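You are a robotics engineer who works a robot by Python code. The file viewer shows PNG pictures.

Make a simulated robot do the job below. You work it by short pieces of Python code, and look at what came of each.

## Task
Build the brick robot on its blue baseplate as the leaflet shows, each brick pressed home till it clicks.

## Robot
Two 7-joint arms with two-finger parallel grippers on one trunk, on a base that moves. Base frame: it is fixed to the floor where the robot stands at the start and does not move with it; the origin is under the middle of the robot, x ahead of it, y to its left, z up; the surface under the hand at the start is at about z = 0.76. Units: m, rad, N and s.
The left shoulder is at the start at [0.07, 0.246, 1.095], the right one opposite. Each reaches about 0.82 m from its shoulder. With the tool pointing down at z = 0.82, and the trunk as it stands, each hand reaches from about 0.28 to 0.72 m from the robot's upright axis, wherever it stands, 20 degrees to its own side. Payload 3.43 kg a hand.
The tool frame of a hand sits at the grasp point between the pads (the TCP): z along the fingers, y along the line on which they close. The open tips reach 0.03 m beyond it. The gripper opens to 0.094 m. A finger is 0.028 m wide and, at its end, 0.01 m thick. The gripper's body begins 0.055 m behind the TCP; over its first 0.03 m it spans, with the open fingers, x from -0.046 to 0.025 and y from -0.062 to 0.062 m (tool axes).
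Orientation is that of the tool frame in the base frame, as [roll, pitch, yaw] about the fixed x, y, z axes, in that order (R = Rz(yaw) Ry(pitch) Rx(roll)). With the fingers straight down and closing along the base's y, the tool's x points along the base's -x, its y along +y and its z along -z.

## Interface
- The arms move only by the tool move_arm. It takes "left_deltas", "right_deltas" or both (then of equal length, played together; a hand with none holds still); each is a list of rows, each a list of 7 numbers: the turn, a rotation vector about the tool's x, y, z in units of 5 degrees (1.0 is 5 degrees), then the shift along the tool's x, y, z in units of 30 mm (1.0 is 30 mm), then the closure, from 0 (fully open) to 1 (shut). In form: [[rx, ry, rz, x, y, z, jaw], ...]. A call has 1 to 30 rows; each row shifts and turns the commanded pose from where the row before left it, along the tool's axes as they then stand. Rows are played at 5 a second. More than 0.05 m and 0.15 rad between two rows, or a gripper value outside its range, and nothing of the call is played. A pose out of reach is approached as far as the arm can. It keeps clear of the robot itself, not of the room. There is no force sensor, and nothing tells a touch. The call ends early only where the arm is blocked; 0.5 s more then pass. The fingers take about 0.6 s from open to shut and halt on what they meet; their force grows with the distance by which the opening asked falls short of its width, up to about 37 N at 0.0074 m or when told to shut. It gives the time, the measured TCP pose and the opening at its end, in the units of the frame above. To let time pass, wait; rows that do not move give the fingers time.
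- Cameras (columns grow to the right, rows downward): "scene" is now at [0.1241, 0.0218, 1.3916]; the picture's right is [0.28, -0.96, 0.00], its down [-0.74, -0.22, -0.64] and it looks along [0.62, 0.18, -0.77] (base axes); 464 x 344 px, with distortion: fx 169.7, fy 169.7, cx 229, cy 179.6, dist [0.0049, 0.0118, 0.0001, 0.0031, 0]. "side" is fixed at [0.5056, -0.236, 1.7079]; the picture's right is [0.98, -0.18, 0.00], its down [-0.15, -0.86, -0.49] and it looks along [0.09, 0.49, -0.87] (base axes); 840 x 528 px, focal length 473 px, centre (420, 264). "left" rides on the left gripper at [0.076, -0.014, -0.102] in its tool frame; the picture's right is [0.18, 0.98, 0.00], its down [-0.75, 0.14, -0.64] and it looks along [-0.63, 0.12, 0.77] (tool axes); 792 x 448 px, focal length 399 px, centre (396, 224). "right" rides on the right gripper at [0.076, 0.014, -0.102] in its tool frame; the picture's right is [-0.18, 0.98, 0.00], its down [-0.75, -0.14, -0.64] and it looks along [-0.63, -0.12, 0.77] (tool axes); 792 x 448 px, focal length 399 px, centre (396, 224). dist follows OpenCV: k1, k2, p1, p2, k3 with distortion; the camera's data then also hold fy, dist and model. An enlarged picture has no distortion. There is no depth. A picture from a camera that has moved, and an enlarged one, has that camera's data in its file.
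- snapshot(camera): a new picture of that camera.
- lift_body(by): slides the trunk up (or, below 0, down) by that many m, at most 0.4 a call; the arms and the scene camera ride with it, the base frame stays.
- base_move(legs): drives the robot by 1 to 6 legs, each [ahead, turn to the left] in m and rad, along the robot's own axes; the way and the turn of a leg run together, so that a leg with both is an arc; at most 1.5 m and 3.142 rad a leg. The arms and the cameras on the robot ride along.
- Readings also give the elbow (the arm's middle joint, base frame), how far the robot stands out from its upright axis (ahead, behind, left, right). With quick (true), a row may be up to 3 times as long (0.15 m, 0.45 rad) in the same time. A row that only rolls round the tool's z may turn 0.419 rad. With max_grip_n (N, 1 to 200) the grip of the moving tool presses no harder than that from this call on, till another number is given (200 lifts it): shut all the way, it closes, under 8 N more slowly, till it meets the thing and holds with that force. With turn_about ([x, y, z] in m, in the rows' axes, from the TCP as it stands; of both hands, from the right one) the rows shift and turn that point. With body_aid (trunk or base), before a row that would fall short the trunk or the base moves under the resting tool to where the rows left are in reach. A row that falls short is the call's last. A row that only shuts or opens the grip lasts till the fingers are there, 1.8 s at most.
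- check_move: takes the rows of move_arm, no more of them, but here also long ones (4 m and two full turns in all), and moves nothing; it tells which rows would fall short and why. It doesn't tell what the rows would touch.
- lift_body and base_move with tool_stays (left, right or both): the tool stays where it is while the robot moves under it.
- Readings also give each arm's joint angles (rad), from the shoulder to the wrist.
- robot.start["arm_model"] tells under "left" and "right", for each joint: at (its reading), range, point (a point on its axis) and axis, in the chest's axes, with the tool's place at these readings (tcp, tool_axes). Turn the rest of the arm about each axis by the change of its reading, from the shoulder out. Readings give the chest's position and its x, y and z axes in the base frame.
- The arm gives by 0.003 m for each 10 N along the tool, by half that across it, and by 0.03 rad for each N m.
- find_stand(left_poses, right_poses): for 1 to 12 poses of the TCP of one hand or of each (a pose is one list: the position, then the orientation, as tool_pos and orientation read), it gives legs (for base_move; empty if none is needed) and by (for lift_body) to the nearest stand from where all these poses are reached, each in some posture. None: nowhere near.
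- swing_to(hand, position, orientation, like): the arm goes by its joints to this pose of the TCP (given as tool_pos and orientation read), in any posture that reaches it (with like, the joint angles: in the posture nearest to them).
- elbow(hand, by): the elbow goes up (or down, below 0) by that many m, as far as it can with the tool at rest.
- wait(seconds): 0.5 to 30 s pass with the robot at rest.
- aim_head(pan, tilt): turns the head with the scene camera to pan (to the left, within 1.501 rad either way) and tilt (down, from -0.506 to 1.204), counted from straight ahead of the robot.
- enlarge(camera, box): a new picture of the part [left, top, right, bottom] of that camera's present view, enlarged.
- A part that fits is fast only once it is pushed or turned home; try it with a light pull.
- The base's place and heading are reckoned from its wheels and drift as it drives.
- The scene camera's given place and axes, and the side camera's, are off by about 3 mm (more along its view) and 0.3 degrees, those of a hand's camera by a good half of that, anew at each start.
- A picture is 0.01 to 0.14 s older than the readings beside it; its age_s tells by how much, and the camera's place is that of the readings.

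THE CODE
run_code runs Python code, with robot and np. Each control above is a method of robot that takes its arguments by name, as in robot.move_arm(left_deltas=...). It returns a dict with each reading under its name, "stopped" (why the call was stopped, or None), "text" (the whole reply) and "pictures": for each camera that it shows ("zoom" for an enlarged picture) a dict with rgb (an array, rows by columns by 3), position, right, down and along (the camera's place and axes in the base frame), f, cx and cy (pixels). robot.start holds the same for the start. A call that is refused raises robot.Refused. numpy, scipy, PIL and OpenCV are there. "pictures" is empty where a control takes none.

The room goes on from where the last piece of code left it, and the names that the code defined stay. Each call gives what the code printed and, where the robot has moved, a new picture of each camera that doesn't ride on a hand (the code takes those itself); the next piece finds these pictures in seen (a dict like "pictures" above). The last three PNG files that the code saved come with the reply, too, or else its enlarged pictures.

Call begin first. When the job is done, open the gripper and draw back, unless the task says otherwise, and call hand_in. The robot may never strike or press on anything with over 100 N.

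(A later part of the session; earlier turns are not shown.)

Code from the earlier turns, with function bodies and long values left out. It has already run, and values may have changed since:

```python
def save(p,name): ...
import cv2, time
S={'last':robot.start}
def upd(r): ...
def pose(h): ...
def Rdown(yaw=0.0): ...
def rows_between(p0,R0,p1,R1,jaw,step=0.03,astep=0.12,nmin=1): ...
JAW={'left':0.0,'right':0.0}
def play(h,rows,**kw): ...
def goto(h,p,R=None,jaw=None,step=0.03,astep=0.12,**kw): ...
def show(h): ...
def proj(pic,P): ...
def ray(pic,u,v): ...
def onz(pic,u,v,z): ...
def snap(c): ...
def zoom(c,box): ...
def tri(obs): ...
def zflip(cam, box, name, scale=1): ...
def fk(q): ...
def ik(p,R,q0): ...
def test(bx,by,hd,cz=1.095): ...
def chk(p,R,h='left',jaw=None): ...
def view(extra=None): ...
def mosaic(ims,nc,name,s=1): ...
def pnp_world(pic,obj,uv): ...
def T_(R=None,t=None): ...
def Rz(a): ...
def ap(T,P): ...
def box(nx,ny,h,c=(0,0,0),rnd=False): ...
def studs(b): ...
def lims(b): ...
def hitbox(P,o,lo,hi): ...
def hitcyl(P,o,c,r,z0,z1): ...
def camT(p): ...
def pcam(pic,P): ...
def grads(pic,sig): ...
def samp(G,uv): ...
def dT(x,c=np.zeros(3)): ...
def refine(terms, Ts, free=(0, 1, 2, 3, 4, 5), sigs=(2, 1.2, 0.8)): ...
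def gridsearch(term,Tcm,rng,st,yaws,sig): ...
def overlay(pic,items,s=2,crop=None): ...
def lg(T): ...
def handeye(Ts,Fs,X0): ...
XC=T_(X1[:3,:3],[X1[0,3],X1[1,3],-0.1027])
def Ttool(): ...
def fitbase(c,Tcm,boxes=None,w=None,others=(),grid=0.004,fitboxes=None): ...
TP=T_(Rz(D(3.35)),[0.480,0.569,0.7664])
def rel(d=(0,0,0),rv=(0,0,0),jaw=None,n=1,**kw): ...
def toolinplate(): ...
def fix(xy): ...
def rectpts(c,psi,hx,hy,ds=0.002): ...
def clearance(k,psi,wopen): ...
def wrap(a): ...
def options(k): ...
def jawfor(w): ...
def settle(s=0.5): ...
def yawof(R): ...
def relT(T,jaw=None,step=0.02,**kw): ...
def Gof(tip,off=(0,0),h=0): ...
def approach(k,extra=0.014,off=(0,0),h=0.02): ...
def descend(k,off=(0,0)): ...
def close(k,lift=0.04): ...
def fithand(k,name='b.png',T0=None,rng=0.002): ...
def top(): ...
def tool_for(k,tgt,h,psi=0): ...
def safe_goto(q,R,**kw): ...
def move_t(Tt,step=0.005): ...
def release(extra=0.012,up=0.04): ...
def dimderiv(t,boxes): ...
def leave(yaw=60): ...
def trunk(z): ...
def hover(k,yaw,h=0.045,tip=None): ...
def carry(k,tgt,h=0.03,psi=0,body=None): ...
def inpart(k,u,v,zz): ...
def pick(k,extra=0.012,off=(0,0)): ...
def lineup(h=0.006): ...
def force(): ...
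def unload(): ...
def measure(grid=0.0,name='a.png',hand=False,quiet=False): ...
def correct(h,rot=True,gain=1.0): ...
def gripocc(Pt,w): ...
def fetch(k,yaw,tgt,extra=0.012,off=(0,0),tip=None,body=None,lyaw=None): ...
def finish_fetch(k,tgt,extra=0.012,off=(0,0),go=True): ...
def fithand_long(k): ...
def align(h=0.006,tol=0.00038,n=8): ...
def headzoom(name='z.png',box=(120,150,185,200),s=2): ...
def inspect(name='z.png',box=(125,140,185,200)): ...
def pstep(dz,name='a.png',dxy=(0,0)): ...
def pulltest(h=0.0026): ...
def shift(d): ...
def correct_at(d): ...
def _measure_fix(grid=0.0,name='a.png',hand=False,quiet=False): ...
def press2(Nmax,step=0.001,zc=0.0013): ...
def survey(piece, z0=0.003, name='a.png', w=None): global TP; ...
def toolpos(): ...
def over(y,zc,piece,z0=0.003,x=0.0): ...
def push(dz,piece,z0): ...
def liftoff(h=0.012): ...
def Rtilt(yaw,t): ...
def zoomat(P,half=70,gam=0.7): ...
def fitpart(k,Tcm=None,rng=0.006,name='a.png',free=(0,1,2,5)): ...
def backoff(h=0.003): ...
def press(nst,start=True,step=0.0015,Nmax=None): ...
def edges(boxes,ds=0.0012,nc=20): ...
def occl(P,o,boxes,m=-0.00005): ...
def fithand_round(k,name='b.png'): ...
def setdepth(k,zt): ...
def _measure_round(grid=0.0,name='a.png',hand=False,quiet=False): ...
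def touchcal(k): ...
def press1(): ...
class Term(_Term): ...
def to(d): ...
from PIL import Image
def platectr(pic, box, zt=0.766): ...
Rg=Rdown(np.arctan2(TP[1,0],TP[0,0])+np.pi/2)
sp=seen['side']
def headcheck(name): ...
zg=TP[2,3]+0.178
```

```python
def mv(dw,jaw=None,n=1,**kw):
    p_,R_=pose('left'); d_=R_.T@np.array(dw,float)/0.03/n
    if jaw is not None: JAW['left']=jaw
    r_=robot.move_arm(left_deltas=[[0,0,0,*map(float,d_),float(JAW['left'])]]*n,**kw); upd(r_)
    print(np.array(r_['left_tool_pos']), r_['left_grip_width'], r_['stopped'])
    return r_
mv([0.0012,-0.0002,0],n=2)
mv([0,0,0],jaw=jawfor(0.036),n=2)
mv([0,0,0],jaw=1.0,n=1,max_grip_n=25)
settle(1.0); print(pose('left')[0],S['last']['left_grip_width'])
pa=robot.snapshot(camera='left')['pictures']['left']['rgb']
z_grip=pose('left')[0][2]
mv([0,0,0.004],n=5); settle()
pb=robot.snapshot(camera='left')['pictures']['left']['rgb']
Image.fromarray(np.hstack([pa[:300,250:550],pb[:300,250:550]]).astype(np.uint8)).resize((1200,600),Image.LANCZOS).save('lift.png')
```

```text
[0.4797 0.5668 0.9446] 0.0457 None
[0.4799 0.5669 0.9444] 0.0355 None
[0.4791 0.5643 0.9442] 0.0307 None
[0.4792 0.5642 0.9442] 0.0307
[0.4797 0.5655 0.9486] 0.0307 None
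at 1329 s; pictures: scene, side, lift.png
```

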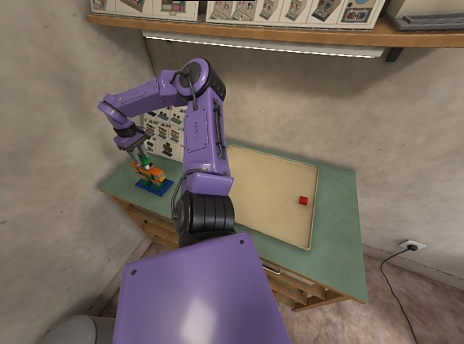

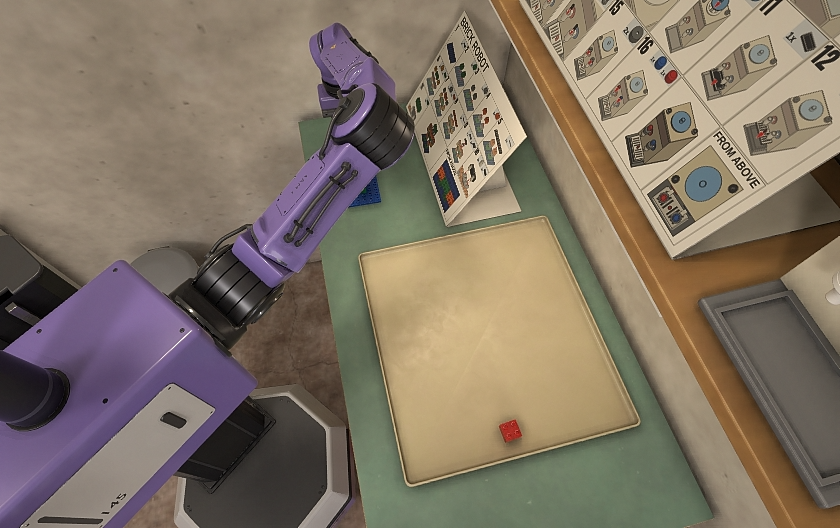

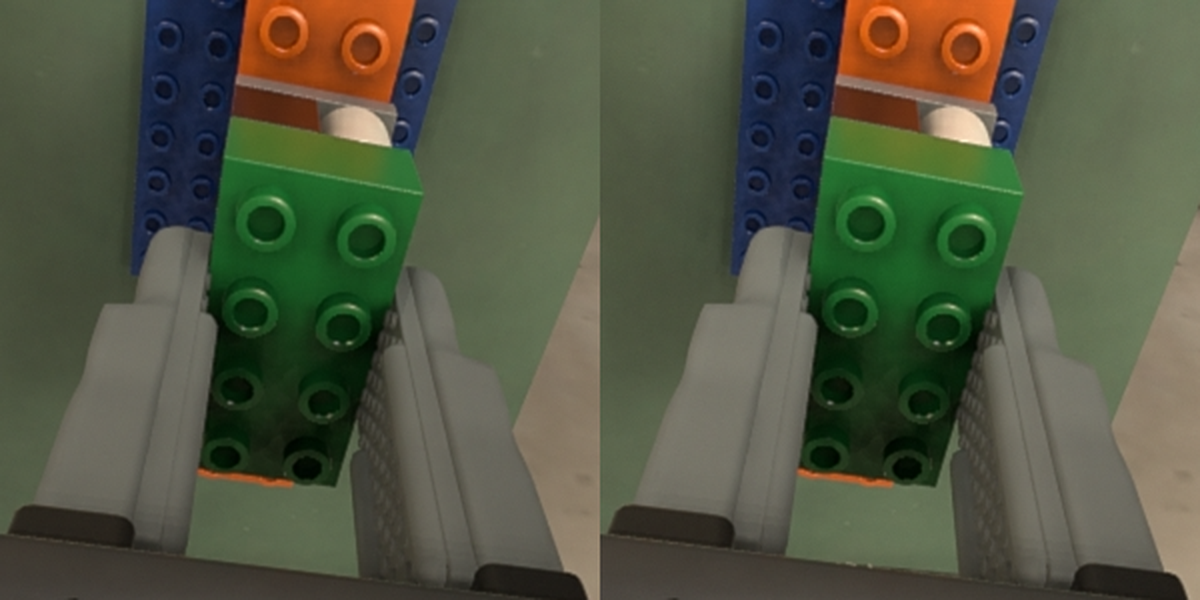

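```python
mv([0.034,0.0,0],n=14); settle()
zn=pose('left')[0][2]
mv([0,0,(z_grip-zn)+0.001],n=5); settle()
zn=pose('left')[0][2]; print(zn,z_grip)
mv([0,0,(z_grip-zn)-0.0002],n=3); settle()
print(pose('left')[0])
pc=robot.snapshot(camera='left')['pictures']['left']['rgb']
mv([0,0,0],jaw=jawfor(0.036),n=3)
mv([0,0,0],jaw=jawfor(0.06),n=3); settle()
pd_=robot.snapshot(camera='left')['pictures']['left']['rgb']
Image.fromarray(np.hstack([pc[:300,250:550],pd_[:300,250:550]]).astype(np.uint8)).resize((1200,600),Image.LANCZOS).save('lift.png')
```

```text
[0.5131 0.5653 0.9491] 0.0307 None
[0.513  0.5661 0.9454] 0.0307 None
0.9452 0.9442
[0.5138 0.567  0.9446] 0.0307 None
[0.5138 0.567  0.9445]
[0.5135 0.5666 0.9444] 0.0353 None
[0.5136 0.5665 0.9443] 0.0595 None
at 1339 s; pictures: scene, side, lift.png
```

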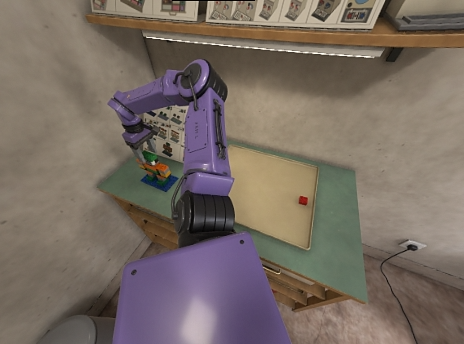

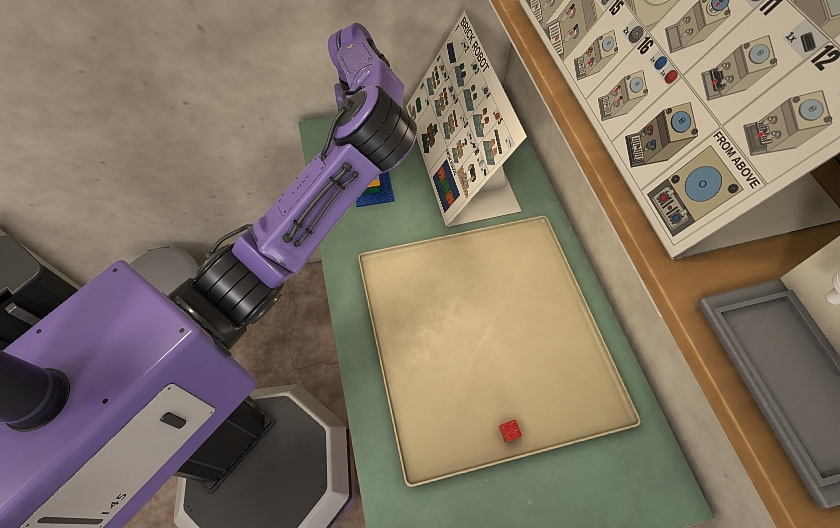

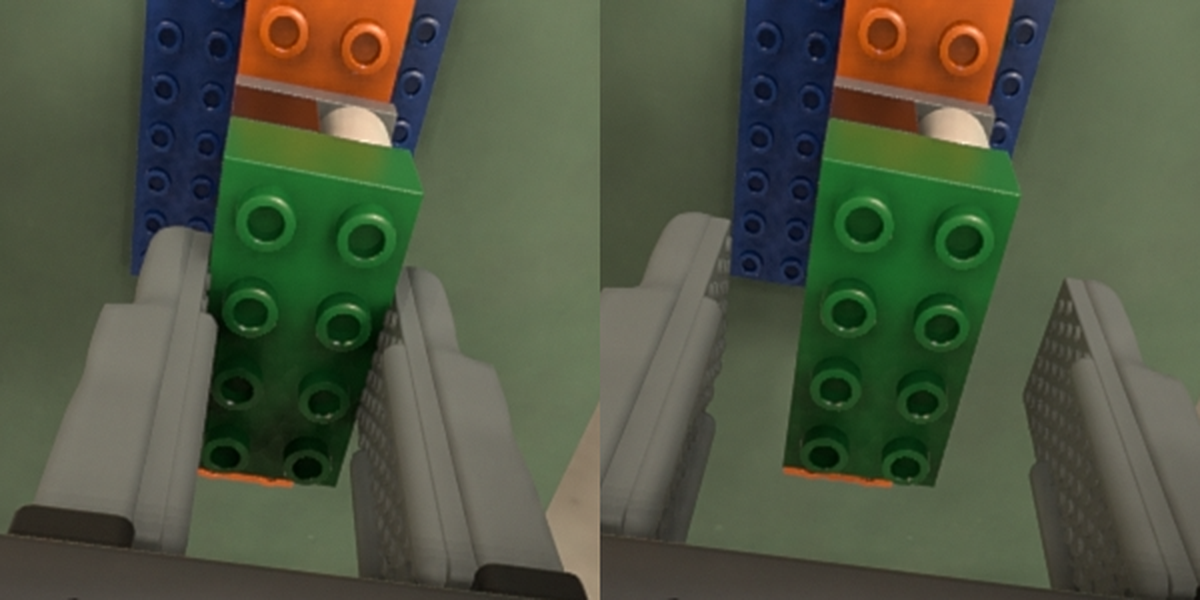

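```python
p_,_=pose('left')
safe_goto(np.array([p_[0],p_[1],1.02]),Rg,step=0.012)
safe_goto(np.array([0.51,0.44,1.02]),Rdown(np.radians(70)),jaw=0)
safe_goto(np.array([0.575,0.24,1.03]),Rdown(np.radians(40)))
safe_goto(np.array([0.62,0.05,1.02]),Rdown(np.radians(10)))
settle(2.0)
print(pose('left')[0],S['last']['left_grip_width'],S['last']['right_grip_width'])
r2=robot.snapshot(camera='side')['pictures']['side']
print('start',platectr(robot.start['pictures']['side'],(350,140,415,215)))
print('now  ',platectr(r2,(335,140,405,215)))
zz1=robot.enlarge(camera='scene',box=[125,138,195,200])['pictures']['zoom']['rgb']
im=Image.fromarray(zz1.astype(np.uint8)); im.resize((im.width*2,im.height*2),Image.LANCZOS).save('final.png')
```

```text
[0.6198 0.0498 1.0199] 0.0938 0.0941
start ((552.1458129882812, 560.3005981445312), (94.34040832519531, 162.98619079589844), 2.659715414047241)
now   ((520.822265625, 558.5052490234375), (93.82625579833984, 161.0047607421875), 0.979462206363678)
at 1350 s; pictures: scene, side, final.png
```

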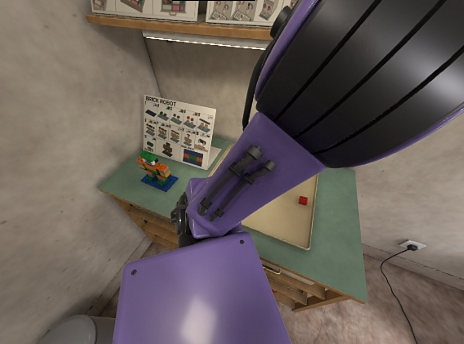

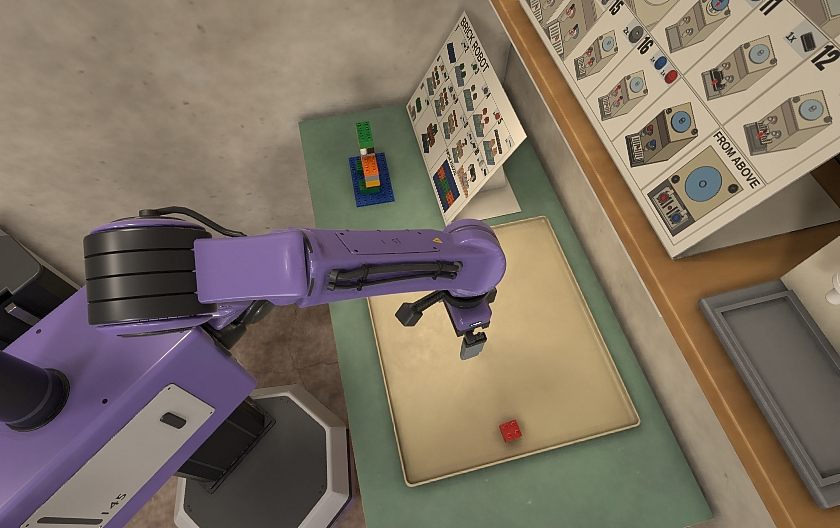

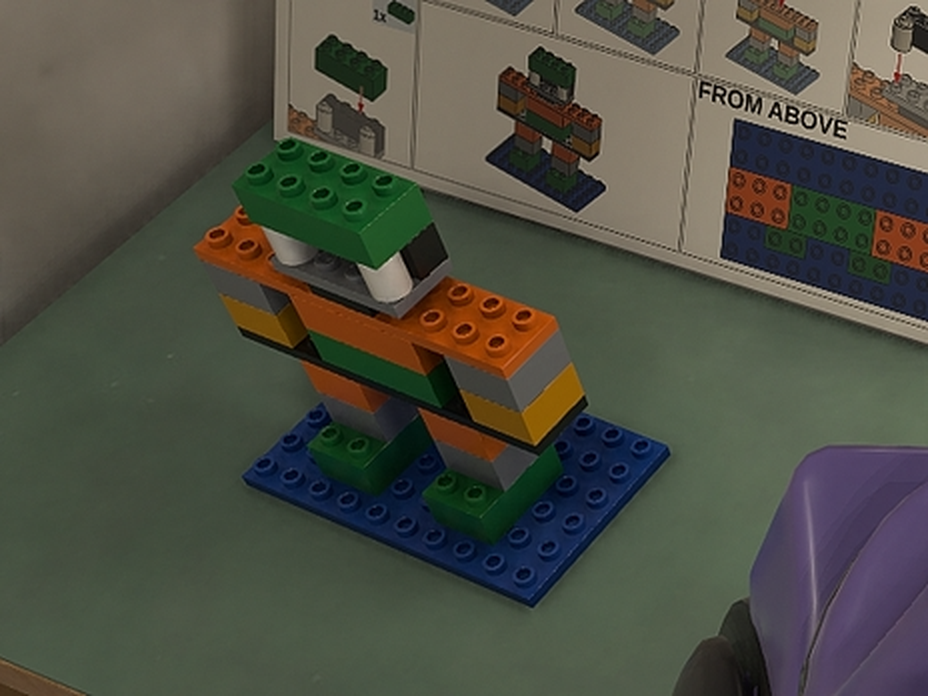

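Request:
hand_in()

```text
Handed in.
```

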